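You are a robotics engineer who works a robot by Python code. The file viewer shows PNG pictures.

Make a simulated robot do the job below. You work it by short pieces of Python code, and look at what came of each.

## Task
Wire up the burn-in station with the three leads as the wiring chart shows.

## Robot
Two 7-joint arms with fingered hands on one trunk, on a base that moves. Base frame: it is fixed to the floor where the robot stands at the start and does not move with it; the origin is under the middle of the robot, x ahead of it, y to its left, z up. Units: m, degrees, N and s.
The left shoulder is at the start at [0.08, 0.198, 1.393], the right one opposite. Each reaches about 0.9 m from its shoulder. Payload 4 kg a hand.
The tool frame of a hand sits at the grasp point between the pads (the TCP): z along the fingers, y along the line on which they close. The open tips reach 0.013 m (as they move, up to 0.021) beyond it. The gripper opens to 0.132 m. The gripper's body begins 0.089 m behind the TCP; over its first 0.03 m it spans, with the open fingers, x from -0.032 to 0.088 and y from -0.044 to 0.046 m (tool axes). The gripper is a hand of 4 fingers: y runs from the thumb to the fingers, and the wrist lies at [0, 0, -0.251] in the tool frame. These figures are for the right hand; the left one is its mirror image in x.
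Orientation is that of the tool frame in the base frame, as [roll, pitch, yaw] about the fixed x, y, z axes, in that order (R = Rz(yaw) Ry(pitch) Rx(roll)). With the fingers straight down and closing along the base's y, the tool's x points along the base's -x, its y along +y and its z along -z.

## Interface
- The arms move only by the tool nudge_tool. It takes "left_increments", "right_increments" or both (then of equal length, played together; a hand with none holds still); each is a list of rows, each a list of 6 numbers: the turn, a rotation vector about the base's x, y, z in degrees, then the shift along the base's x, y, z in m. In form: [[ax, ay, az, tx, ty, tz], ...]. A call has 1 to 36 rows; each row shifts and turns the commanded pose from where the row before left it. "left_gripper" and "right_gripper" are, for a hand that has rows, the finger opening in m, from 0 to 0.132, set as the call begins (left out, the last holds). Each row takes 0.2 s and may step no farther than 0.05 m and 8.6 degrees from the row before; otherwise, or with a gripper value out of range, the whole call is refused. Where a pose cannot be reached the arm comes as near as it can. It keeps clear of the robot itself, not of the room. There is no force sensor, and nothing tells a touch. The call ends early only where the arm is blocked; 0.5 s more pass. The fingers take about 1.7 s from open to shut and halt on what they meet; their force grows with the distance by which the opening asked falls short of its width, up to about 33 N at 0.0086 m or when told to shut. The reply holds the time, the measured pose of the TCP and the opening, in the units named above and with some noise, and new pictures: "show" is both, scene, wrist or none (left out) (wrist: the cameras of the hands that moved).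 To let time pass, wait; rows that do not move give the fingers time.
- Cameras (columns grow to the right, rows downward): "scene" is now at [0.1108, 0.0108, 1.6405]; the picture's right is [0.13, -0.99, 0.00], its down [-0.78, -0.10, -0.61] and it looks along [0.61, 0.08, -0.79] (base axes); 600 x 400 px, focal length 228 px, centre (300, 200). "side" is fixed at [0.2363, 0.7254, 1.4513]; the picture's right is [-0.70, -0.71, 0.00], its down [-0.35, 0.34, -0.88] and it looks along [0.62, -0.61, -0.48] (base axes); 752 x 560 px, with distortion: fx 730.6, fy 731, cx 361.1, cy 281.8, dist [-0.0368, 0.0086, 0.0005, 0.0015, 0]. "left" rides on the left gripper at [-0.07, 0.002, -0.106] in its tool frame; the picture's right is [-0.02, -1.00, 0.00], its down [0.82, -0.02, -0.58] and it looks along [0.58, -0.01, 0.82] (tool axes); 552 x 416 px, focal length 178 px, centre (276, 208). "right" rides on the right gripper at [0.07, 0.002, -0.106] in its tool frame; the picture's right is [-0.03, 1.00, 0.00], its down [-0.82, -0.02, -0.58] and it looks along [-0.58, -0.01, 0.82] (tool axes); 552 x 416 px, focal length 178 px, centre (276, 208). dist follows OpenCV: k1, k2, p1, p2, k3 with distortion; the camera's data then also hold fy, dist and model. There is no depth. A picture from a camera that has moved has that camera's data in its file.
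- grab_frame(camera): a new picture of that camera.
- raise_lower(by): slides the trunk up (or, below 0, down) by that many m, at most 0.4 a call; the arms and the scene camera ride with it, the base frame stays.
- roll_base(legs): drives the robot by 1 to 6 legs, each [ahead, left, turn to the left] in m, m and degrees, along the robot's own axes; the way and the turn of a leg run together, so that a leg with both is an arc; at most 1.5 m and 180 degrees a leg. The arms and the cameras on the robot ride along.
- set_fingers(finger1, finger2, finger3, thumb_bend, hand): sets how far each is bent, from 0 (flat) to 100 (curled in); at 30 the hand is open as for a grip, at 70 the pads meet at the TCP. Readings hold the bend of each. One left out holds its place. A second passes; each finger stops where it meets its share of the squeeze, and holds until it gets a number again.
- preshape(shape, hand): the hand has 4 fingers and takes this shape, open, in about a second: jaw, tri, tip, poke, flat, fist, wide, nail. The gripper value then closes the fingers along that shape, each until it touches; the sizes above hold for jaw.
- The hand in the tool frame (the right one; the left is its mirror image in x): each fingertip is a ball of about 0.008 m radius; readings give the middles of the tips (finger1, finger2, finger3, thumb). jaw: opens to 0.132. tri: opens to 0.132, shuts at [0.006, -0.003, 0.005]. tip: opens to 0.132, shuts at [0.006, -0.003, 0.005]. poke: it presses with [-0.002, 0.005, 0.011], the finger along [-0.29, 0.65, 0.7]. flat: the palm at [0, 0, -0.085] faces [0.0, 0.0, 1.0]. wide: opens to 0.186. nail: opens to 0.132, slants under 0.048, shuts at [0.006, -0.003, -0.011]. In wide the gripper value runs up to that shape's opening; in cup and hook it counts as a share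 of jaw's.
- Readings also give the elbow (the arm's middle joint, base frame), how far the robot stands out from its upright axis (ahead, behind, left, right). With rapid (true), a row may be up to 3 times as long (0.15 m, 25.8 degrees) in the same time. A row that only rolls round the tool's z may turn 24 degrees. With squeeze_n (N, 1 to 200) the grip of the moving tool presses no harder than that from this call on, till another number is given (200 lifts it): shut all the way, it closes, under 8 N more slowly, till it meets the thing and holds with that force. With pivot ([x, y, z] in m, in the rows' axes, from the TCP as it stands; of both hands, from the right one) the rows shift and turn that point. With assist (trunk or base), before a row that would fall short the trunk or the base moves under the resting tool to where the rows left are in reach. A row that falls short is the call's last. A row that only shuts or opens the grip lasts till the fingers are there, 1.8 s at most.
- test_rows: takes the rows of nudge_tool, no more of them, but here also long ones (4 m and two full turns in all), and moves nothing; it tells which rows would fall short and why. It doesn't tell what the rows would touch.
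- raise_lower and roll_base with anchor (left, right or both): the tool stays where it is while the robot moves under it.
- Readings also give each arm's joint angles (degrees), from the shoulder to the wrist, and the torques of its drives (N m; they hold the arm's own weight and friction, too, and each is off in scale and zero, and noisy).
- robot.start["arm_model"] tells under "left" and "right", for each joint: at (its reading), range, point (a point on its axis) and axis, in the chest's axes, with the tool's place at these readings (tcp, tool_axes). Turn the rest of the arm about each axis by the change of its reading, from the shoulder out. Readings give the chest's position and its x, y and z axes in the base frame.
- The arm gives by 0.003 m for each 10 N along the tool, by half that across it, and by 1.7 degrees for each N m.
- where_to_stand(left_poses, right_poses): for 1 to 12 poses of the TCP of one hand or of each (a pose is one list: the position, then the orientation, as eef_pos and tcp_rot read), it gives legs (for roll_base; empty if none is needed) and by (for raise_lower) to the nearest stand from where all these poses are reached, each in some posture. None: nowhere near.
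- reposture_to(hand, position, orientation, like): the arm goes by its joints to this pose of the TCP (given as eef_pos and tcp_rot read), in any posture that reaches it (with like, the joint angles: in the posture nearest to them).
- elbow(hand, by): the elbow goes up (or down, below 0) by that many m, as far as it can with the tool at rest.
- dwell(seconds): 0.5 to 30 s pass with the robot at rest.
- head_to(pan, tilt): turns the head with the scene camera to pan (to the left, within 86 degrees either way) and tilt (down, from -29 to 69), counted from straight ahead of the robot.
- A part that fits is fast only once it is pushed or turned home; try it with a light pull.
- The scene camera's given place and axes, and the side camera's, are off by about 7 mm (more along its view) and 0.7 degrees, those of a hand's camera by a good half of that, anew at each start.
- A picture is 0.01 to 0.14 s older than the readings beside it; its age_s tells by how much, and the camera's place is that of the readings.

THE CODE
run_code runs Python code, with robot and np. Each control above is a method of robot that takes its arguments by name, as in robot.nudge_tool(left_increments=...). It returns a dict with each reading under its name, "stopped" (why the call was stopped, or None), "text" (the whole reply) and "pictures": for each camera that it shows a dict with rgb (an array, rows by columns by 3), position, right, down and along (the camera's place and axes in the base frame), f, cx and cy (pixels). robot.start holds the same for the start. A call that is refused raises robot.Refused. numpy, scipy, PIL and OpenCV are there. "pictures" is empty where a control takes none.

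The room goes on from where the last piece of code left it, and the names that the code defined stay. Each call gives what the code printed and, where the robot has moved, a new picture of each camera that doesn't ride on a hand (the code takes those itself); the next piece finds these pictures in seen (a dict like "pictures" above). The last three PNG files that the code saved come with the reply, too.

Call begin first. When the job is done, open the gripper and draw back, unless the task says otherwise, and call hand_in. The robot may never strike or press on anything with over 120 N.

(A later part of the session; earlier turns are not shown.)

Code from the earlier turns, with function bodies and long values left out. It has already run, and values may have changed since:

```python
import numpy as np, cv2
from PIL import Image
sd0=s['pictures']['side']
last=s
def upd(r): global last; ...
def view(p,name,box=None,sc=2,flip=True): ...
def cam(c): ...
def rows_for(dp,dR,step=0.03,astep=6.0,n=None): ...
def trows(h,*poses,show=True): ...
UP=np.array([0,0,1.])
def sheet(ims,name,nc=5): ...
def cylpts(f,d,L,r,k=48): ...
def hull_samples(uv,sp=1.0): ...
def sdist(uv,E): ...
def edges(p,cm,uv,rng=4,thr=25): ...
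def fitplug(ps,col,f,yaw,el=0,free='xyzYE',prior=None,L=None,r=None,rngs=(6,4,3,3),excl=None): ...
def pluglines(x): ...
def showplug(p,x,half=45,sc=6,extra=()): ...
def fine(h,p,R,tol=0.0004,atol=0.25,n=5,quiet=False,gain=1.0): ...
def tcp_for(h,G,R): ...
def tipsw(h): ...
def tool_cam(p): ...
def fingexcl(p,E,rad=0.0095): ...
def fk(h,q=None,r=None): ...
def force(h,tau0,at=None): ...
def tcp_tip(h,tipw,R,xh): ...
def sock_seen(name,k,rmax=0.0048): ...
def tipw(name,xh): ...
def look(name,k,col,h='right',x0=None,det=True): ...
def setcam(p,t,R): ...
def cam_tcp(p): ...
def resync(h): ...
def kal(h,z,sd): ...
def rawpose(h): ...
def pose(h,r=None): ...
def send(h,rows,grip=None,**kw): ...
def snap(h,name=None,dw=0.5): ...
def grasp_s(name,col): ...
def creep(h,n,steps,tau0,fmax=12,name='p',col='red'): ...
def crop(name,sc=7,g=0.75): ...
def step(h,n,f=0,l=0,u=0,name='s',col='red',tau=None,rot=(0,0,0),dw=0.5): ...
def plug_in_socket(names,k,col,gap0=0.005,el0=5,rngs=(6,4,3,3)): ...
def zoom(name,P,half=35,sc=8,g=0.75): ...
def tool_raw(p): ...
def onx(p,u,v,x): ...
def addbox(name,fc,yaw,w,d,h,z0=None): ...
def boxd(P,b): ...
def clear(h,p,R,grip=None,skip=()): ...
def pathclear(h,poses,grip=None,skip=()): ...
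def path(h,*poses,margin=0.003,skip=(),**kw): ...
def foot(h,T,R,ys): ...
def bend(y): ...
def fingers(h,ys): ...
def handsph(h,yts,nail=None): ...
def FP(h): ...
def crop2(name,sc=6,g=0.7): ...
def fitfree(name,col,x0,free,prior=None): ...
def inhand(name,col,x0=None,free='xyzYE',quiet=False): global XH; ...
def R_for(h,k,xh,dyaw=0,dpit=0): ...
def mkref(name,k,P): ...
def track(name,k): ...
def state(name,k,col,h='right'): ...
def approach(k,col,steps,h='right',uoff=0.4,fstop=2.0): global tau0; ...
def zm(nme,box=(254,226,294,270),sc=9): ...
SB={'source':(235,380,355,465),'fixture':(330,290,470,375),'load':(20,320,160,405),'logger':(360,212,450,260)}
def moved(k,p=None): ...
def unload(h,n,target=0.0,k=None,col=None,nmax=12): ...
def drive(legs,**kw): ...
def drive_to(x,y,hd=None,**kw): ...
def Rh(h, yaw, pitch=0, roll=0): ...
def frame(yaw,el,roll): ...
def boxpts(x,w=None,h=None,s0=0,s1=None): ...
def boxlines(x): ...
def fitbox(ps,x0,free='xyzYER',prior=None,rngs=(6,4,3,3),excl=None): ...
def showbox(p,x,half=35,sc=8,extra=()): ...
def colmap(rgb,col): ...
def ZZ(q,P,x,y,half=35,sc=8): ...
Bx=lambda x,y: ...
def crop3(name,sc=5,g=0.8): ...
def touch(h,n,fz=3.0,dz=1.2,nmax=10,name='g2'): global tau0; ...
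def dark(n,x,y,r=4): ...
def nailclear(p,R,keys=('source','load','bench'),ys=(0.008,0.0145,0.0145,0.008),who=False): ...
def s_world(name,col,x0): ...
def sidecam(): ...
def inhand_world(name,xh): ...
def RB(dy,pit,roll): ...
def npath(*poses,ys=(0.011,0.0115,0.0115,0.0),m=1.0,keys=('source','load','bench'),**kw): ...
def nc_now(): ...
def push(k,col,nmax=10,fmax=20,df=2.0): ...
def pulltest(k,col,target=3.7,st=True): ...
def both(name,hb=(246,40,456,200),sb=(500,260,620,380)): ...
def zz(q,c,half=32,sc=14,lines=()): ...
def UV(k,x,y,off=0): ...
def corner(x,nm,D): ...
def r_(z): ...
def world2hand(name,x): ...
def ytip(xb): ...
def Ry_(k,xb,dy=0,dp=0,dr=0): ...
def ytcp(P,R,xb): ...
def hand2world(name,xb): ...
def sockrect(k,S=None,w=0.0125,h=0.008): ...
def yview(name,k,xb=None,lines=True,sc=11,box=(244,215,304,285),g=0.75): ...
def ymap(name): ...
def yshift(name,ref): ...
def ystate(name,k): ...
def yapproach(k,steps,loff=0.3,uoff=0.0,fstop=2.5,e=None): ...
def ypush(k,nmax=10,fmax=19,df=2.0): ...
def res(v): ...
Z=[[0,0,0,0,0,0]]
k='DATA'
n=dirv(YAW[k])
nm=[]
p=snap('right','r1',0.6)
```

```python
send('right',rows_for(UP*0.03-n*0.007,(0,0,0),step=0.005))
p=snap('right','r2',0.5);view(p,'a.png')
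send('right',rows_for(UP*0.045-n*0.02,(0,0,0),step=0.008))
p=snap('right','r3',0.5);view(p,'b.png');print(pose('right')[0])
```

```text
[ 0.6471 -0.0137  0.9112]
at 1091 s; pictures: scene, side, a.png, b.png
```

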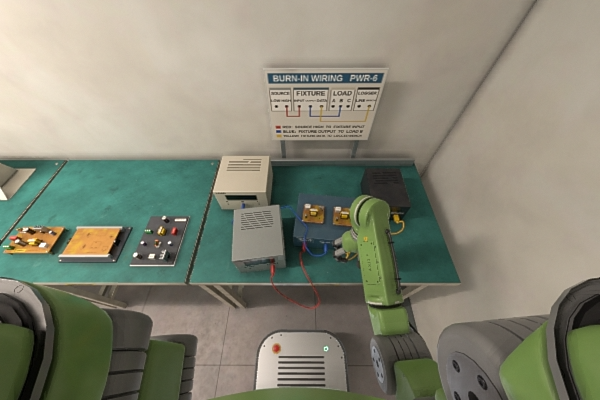

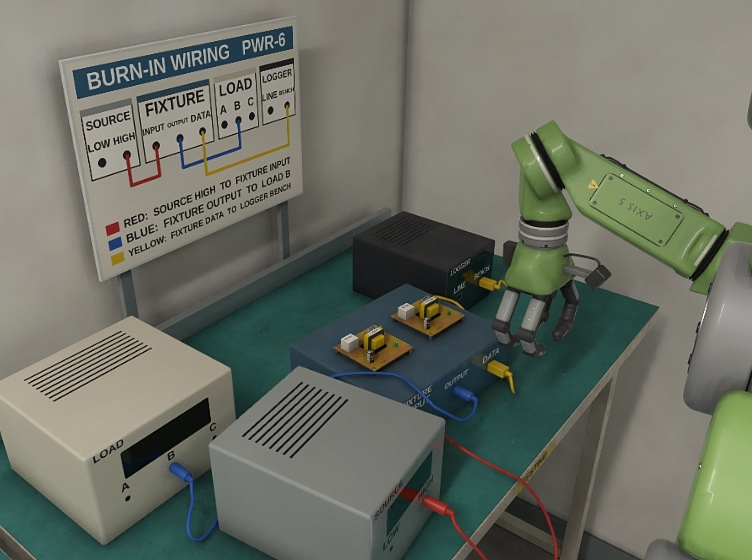

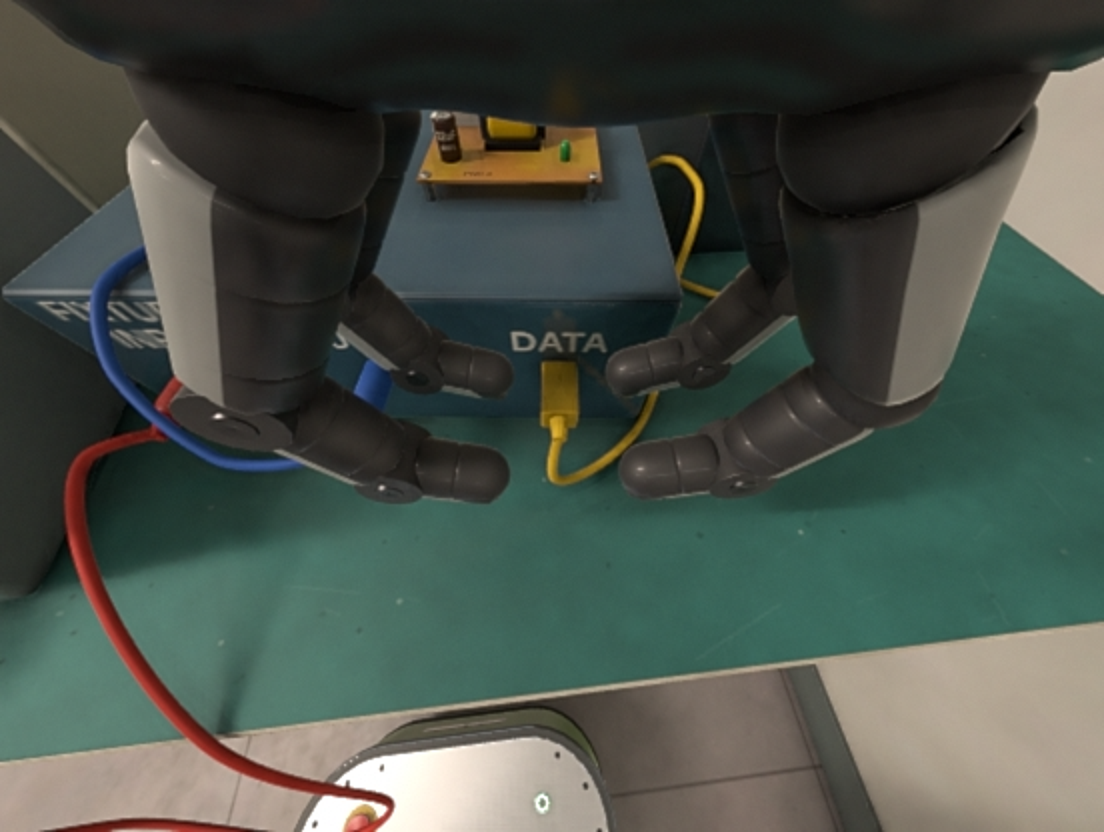

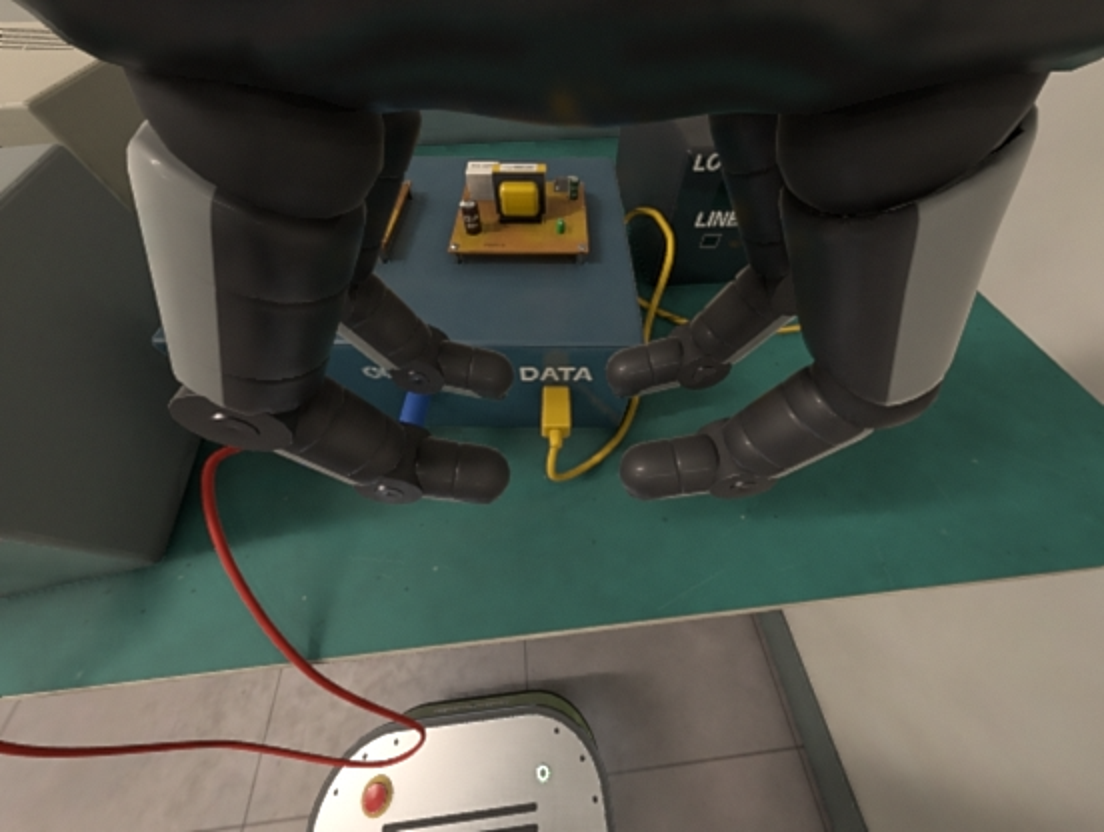

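```python
ims=[robot.grab_frame(camera='side')['pictures']['side']['rgb'].astype(np.float32) for _ in range(6)]
S_=np.mean(ims,0).astype(np.uint8)
def cr(im,c,h=40,sc=6,g=0.8):
    a=np.array(Image.fromarray(im).crop((c[0]-h,c[1]-h,c[0]+h,c[1]+h)).resize((2*h*sc,2*h*sc),Image.BICUBIC));return (255*(a/255.)**g).astype(np.uint8)
sheet([cr(S_,c) for c in [(175,470),(430,505),(455,400),(495,368),(487,283),(255,130)]],'a.png',3)
p0,R0=pose('right')
npath((p0+np.array([0.005,0.0,0.01]),Rh('right',55,12)),ys=(0.023,)*4,keys=('fixture','boards','source','bench'),m=10,step=0.01,astep=4)
p=snap('right','z1',0.6);view(p,'b.png')
```

```text
clear (41.4, 'fixture', np.float64(0.57))
right at [ 0.6532 -0.0127  0.9238] q [1.9, -30.4, 38.2, 103.4, 142.6, 129.7, -3.6] clear (0.0408, 'fixture', np.float64(0.57))
at 1095 s; pictures: scene, side, a.png, b.png
```

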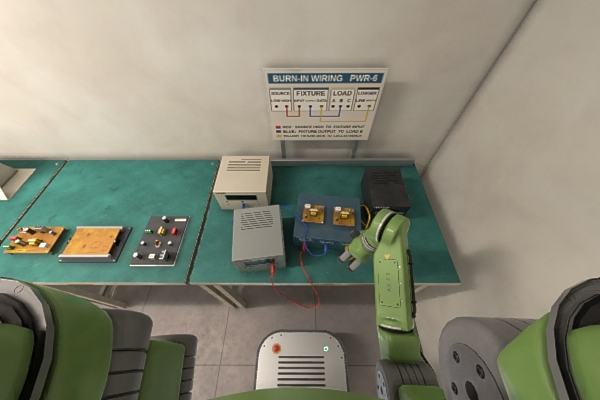

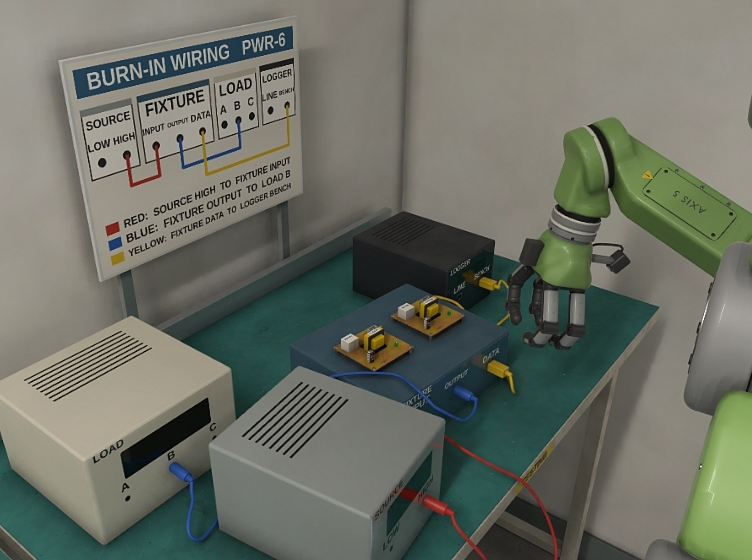

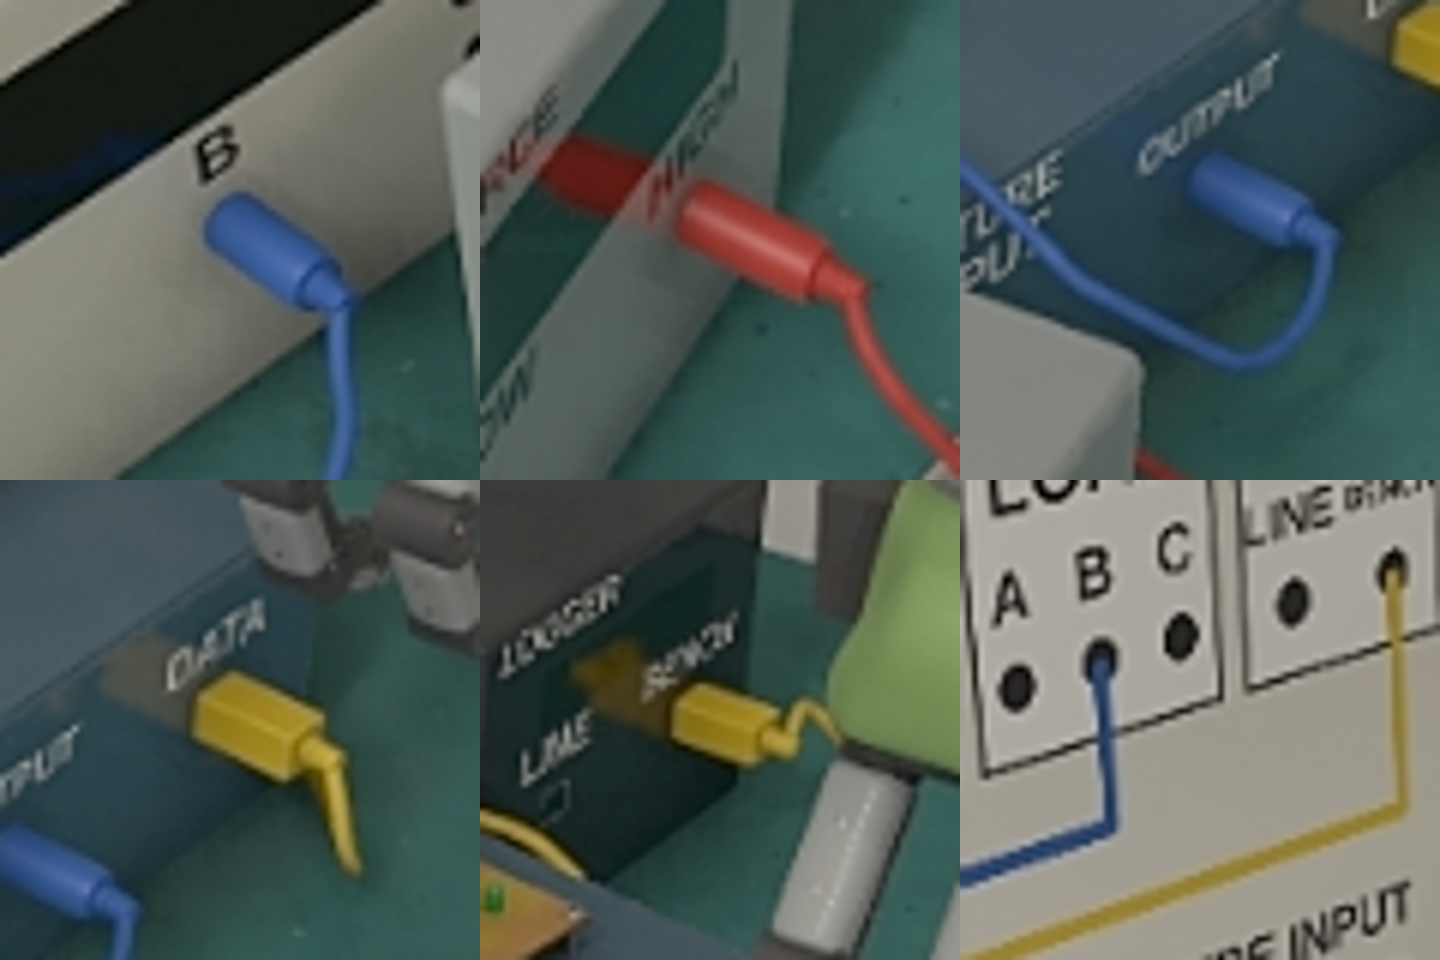

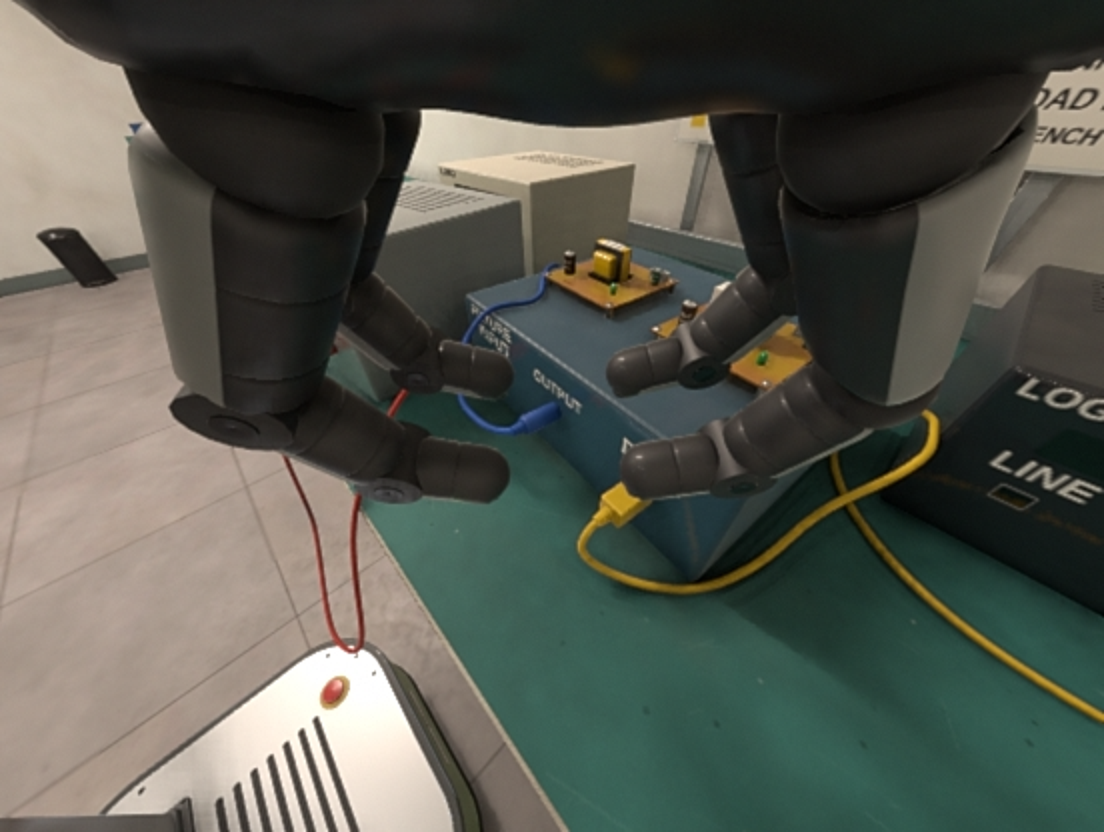

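```python
p0,R0=pose('right')
poses=[(np.array([0.665,-0.05,0.96]),Rh('right',35,25)),(np.array([0.66,-0.22,1.06]),Rh('right',20,45))]
print(trows('right',*poses))
npath(*poses,ys=(0.023,)*4,keys=('fixture','boards','source','logger','bench'),m=10,step=0.015,astep=4)
send('right',Z*6,grip=0.12)
upd(robot.dwell(seconds=3))
p=snap('right','z2',0.6);view(p,'b.png')
s_=cam('side')
for kk in SB: print(kk,moved(kk,s_))
print({a:last[a] for a in last if 'open' in a or 'grip' in a})
sheet([sd0['rgb'],s_['rgb']],'a.png',2)
```

```text
right hand would fall short: row 2 (row 2: joint 4, 5 at its end (1 is at the shoulder); short by 0.073 m and 9.0 degrees; another posture of the arm reaches the last pose; with assist the robot looks for a place from which the rows are in reach)
False
clear (49.0, 'fixture', np.float64(0.07))
right hand would fall short: row 2 (row 2: joint 4, 5 at its end (1 is at the shoulder); short by 0.073 m and 9.0 degrees; another posture of the arm reaches the last pose; with assist the robot looks for a place from which the rows are in reach)
Traceback (most recent call last):
  File "code220", line 4, in <module>
    npath(*poses,ys=(0.023,)*4,keys=('fixture','boards','source','logger','bench'),m=10,step=0.015,astep=4)
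    ~~~~~^^^^^^^^^^^^^^^^^^^^^^^^^^^^^^^^^^^^^^^^^^^^^^^^^^^^^^^^^^^^^^^^^^^^^^^^^^^^^^^^^^^^^^^^^^^^^^^^^^
  File "code137", line 12, in npath
    return path('right',*poses,margin=-1,**kw)
  File "code44", line 49, in path
    trows(h,*poses); raise RuntimeError('not in reach')
                     ^^^^^^^^^^^^^^^^^^^^^^^^^^^^^^^^^^
RuntimeError: not in reach
at 1095 s; pictures: scene, side
```

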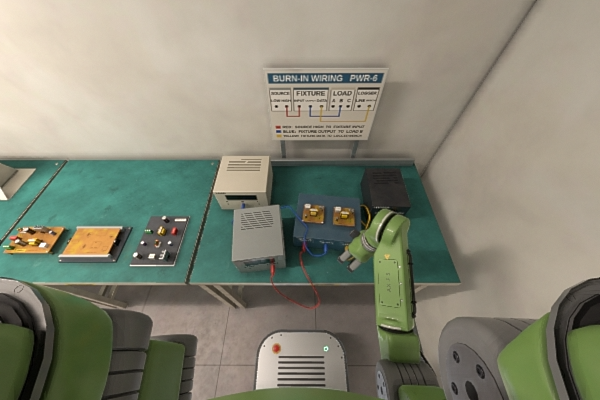

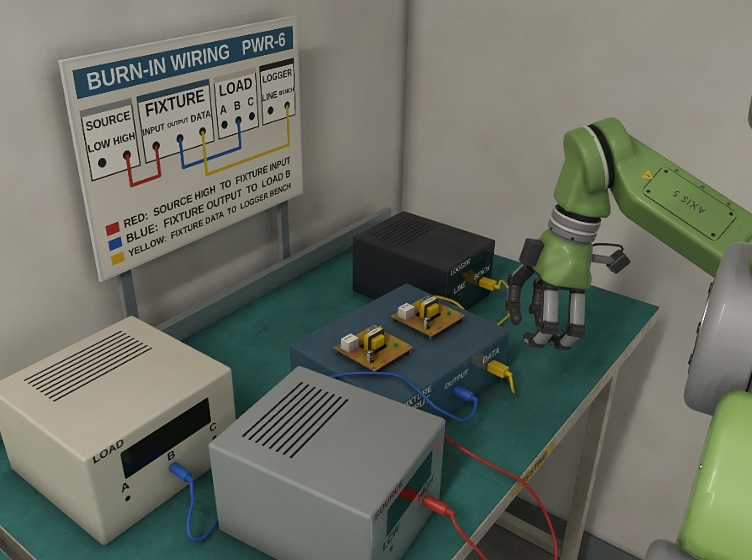

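```python
npath(poses[0],ys=(0.023,)*4,keys=('fixture','boards','source','logger','bench'),m=10,step=0.012,astep=4)
r=upd(robot.roll_base(legs=[[-0.2,0,0]]));print(r['stopped'],last['robot x, y, heading']);resync('right')
send('right',Z*6,grip=0.12)
upd(robot.dwell(seconds=3))
p=snap('right','z2',0.6);view(p,'b.png')
s_=cam('side')
for kk in SB: print(kk,moved(kk,s_))
print({a:last[a] for a in last if 'open' in a or 'grip' in a or 'eef' in a})
sheet([sd0['rgb'],s_['rgb']],'a.png',2)
```

```text
clear (49.0, 'fixture', np.float64(0.07))
right at [ 0.6669 -0.0508  0.9605] q [14.8, -34.7, 33.1, 116.6, 157.0, 117.4, 12.7] clear (0.0483, 'fixture', np.float64(0.07))
None [0.0561, 0.0757, 7.6]
source (array([-0.  , -0.03], dtype=float32), 1.0)
fixture (array([ 0.01, -0.12], dtype=float32), 0.96)
load (array([-0.01, -0.  ], dtype=float32), 1.0)
logger (array([-1.96, -0.27], dtype=float32), 0.98)
{'left_eef_pos': [-0.0541, 0.7948, 1.0488], 'left_grip_width': 0.0296, 'right_eef_pos': [0.47, -0.0764, 0.9606], 'right_grip_width': 0.1193}
at 1106 s; pictures: scene, side, b.png, a.png
```

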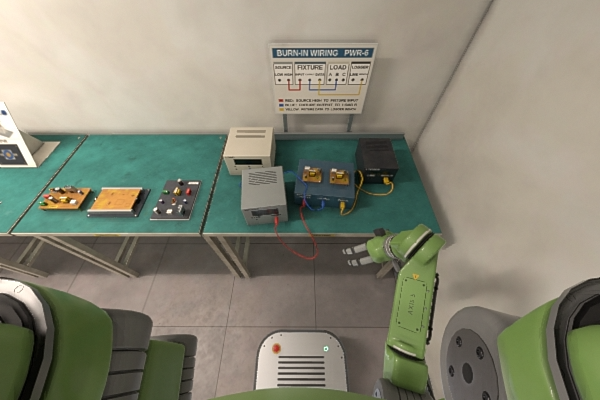

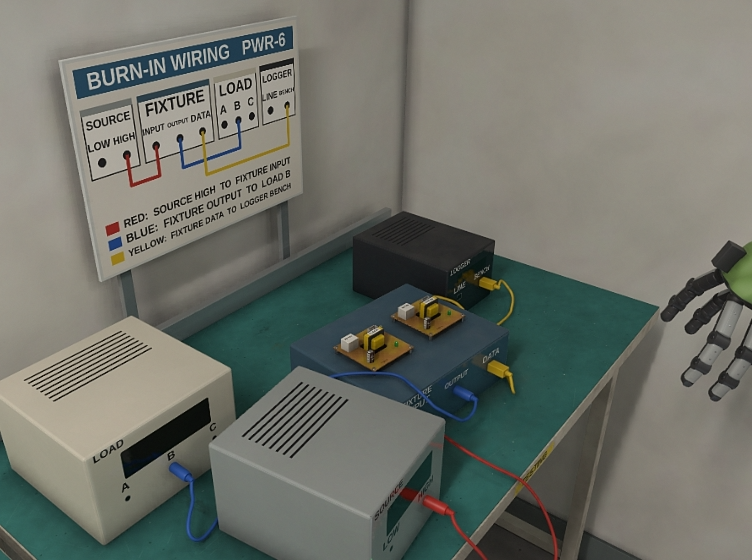

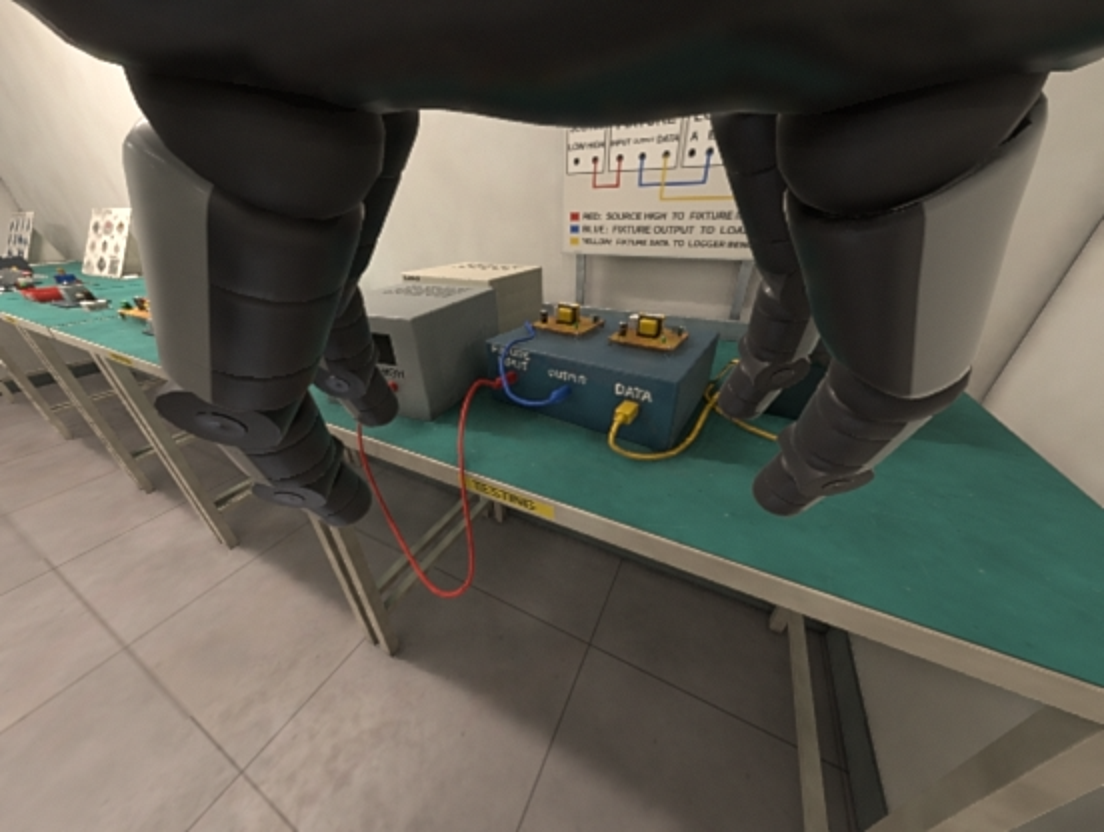

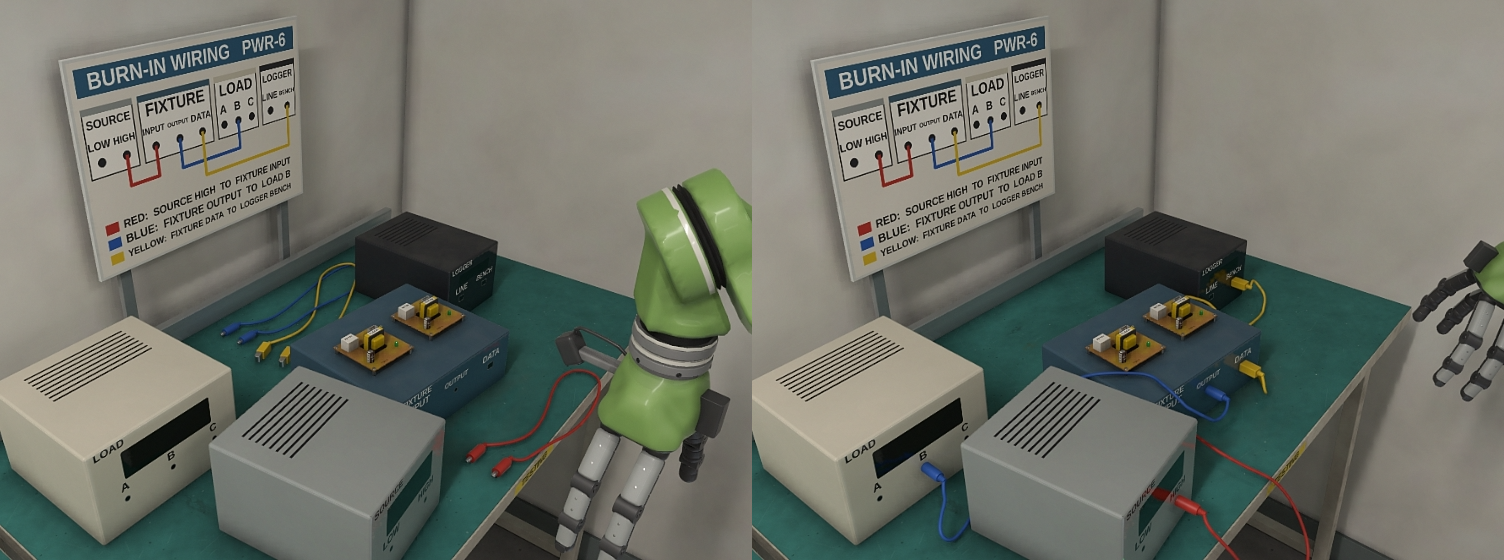

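```python
r=upd(robot.nudge_tool(left_increments=Z*6,left_gripper=0.12));print(r['stopped'],last['left_grip_width'])
upd(robot.dwell(seconds=8))
S2=np.mean([robot.grab_frame(camera='side')['pictures']['side']['rgb'].astype(np.float32) for _ in range(6)],0).astype(np.uint8)
Hh=np.mean([cam('right')['rgb'].astype(np.float32) for _ in range(6)],0).astype(np.uint8)[::-1,::-1].copy()
sheet([cr(S2,c) for c in [(175,470),(430,505),(455,400),(495,368),(487,283)]]+[cr(Hh,(258,190),24,10)],'a.png',3)
```

```text
None 0.1178
at 1116 s; pictures: scene, side, a.png
```

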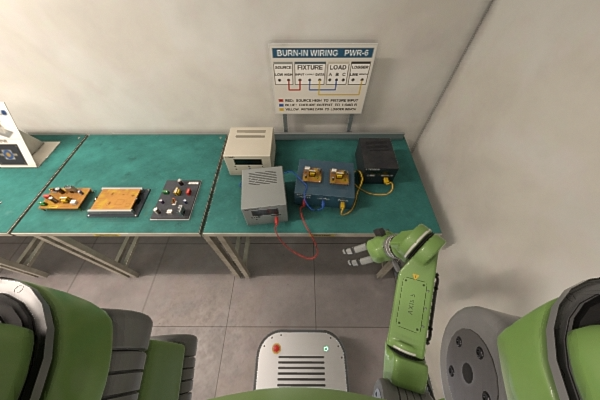

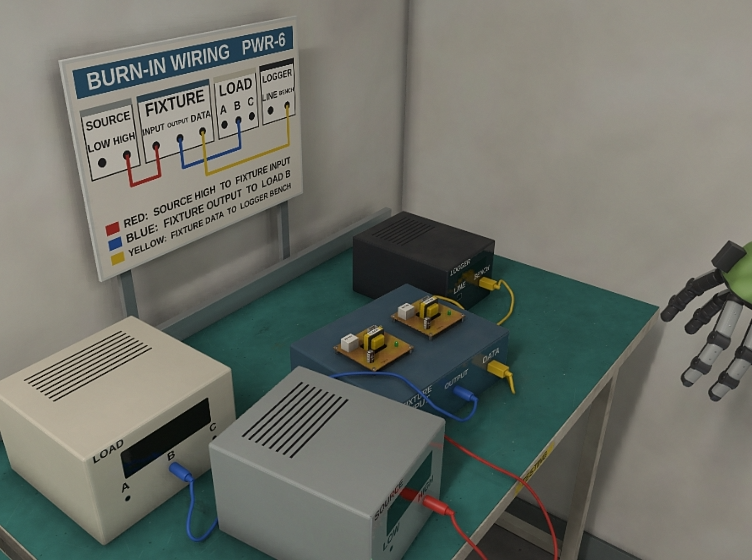

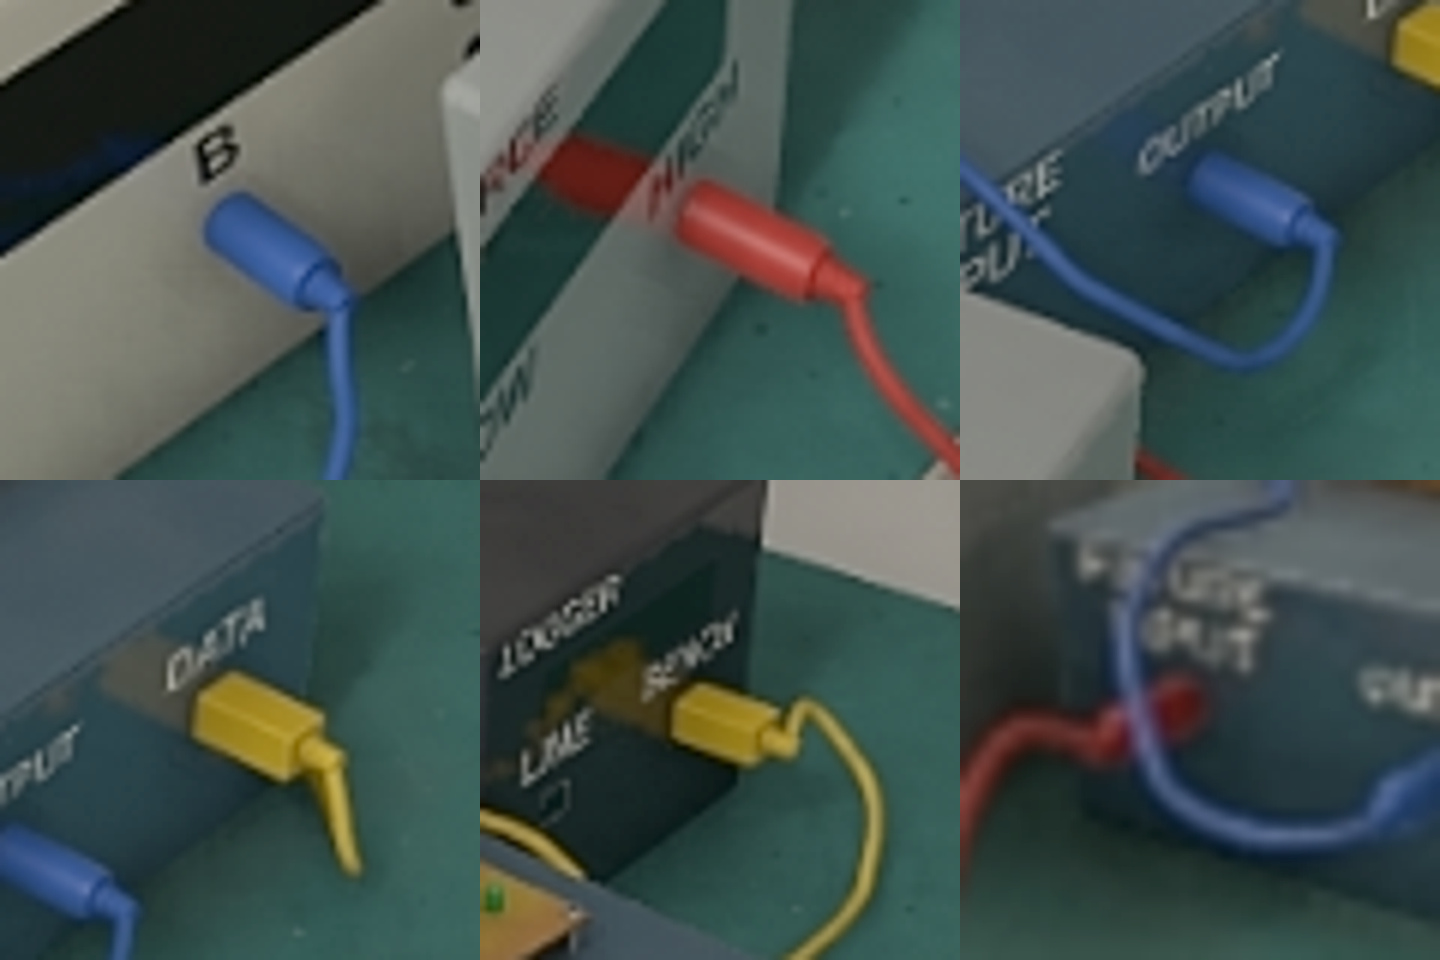

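Request:
hand_in()

```text
Handed in.
```

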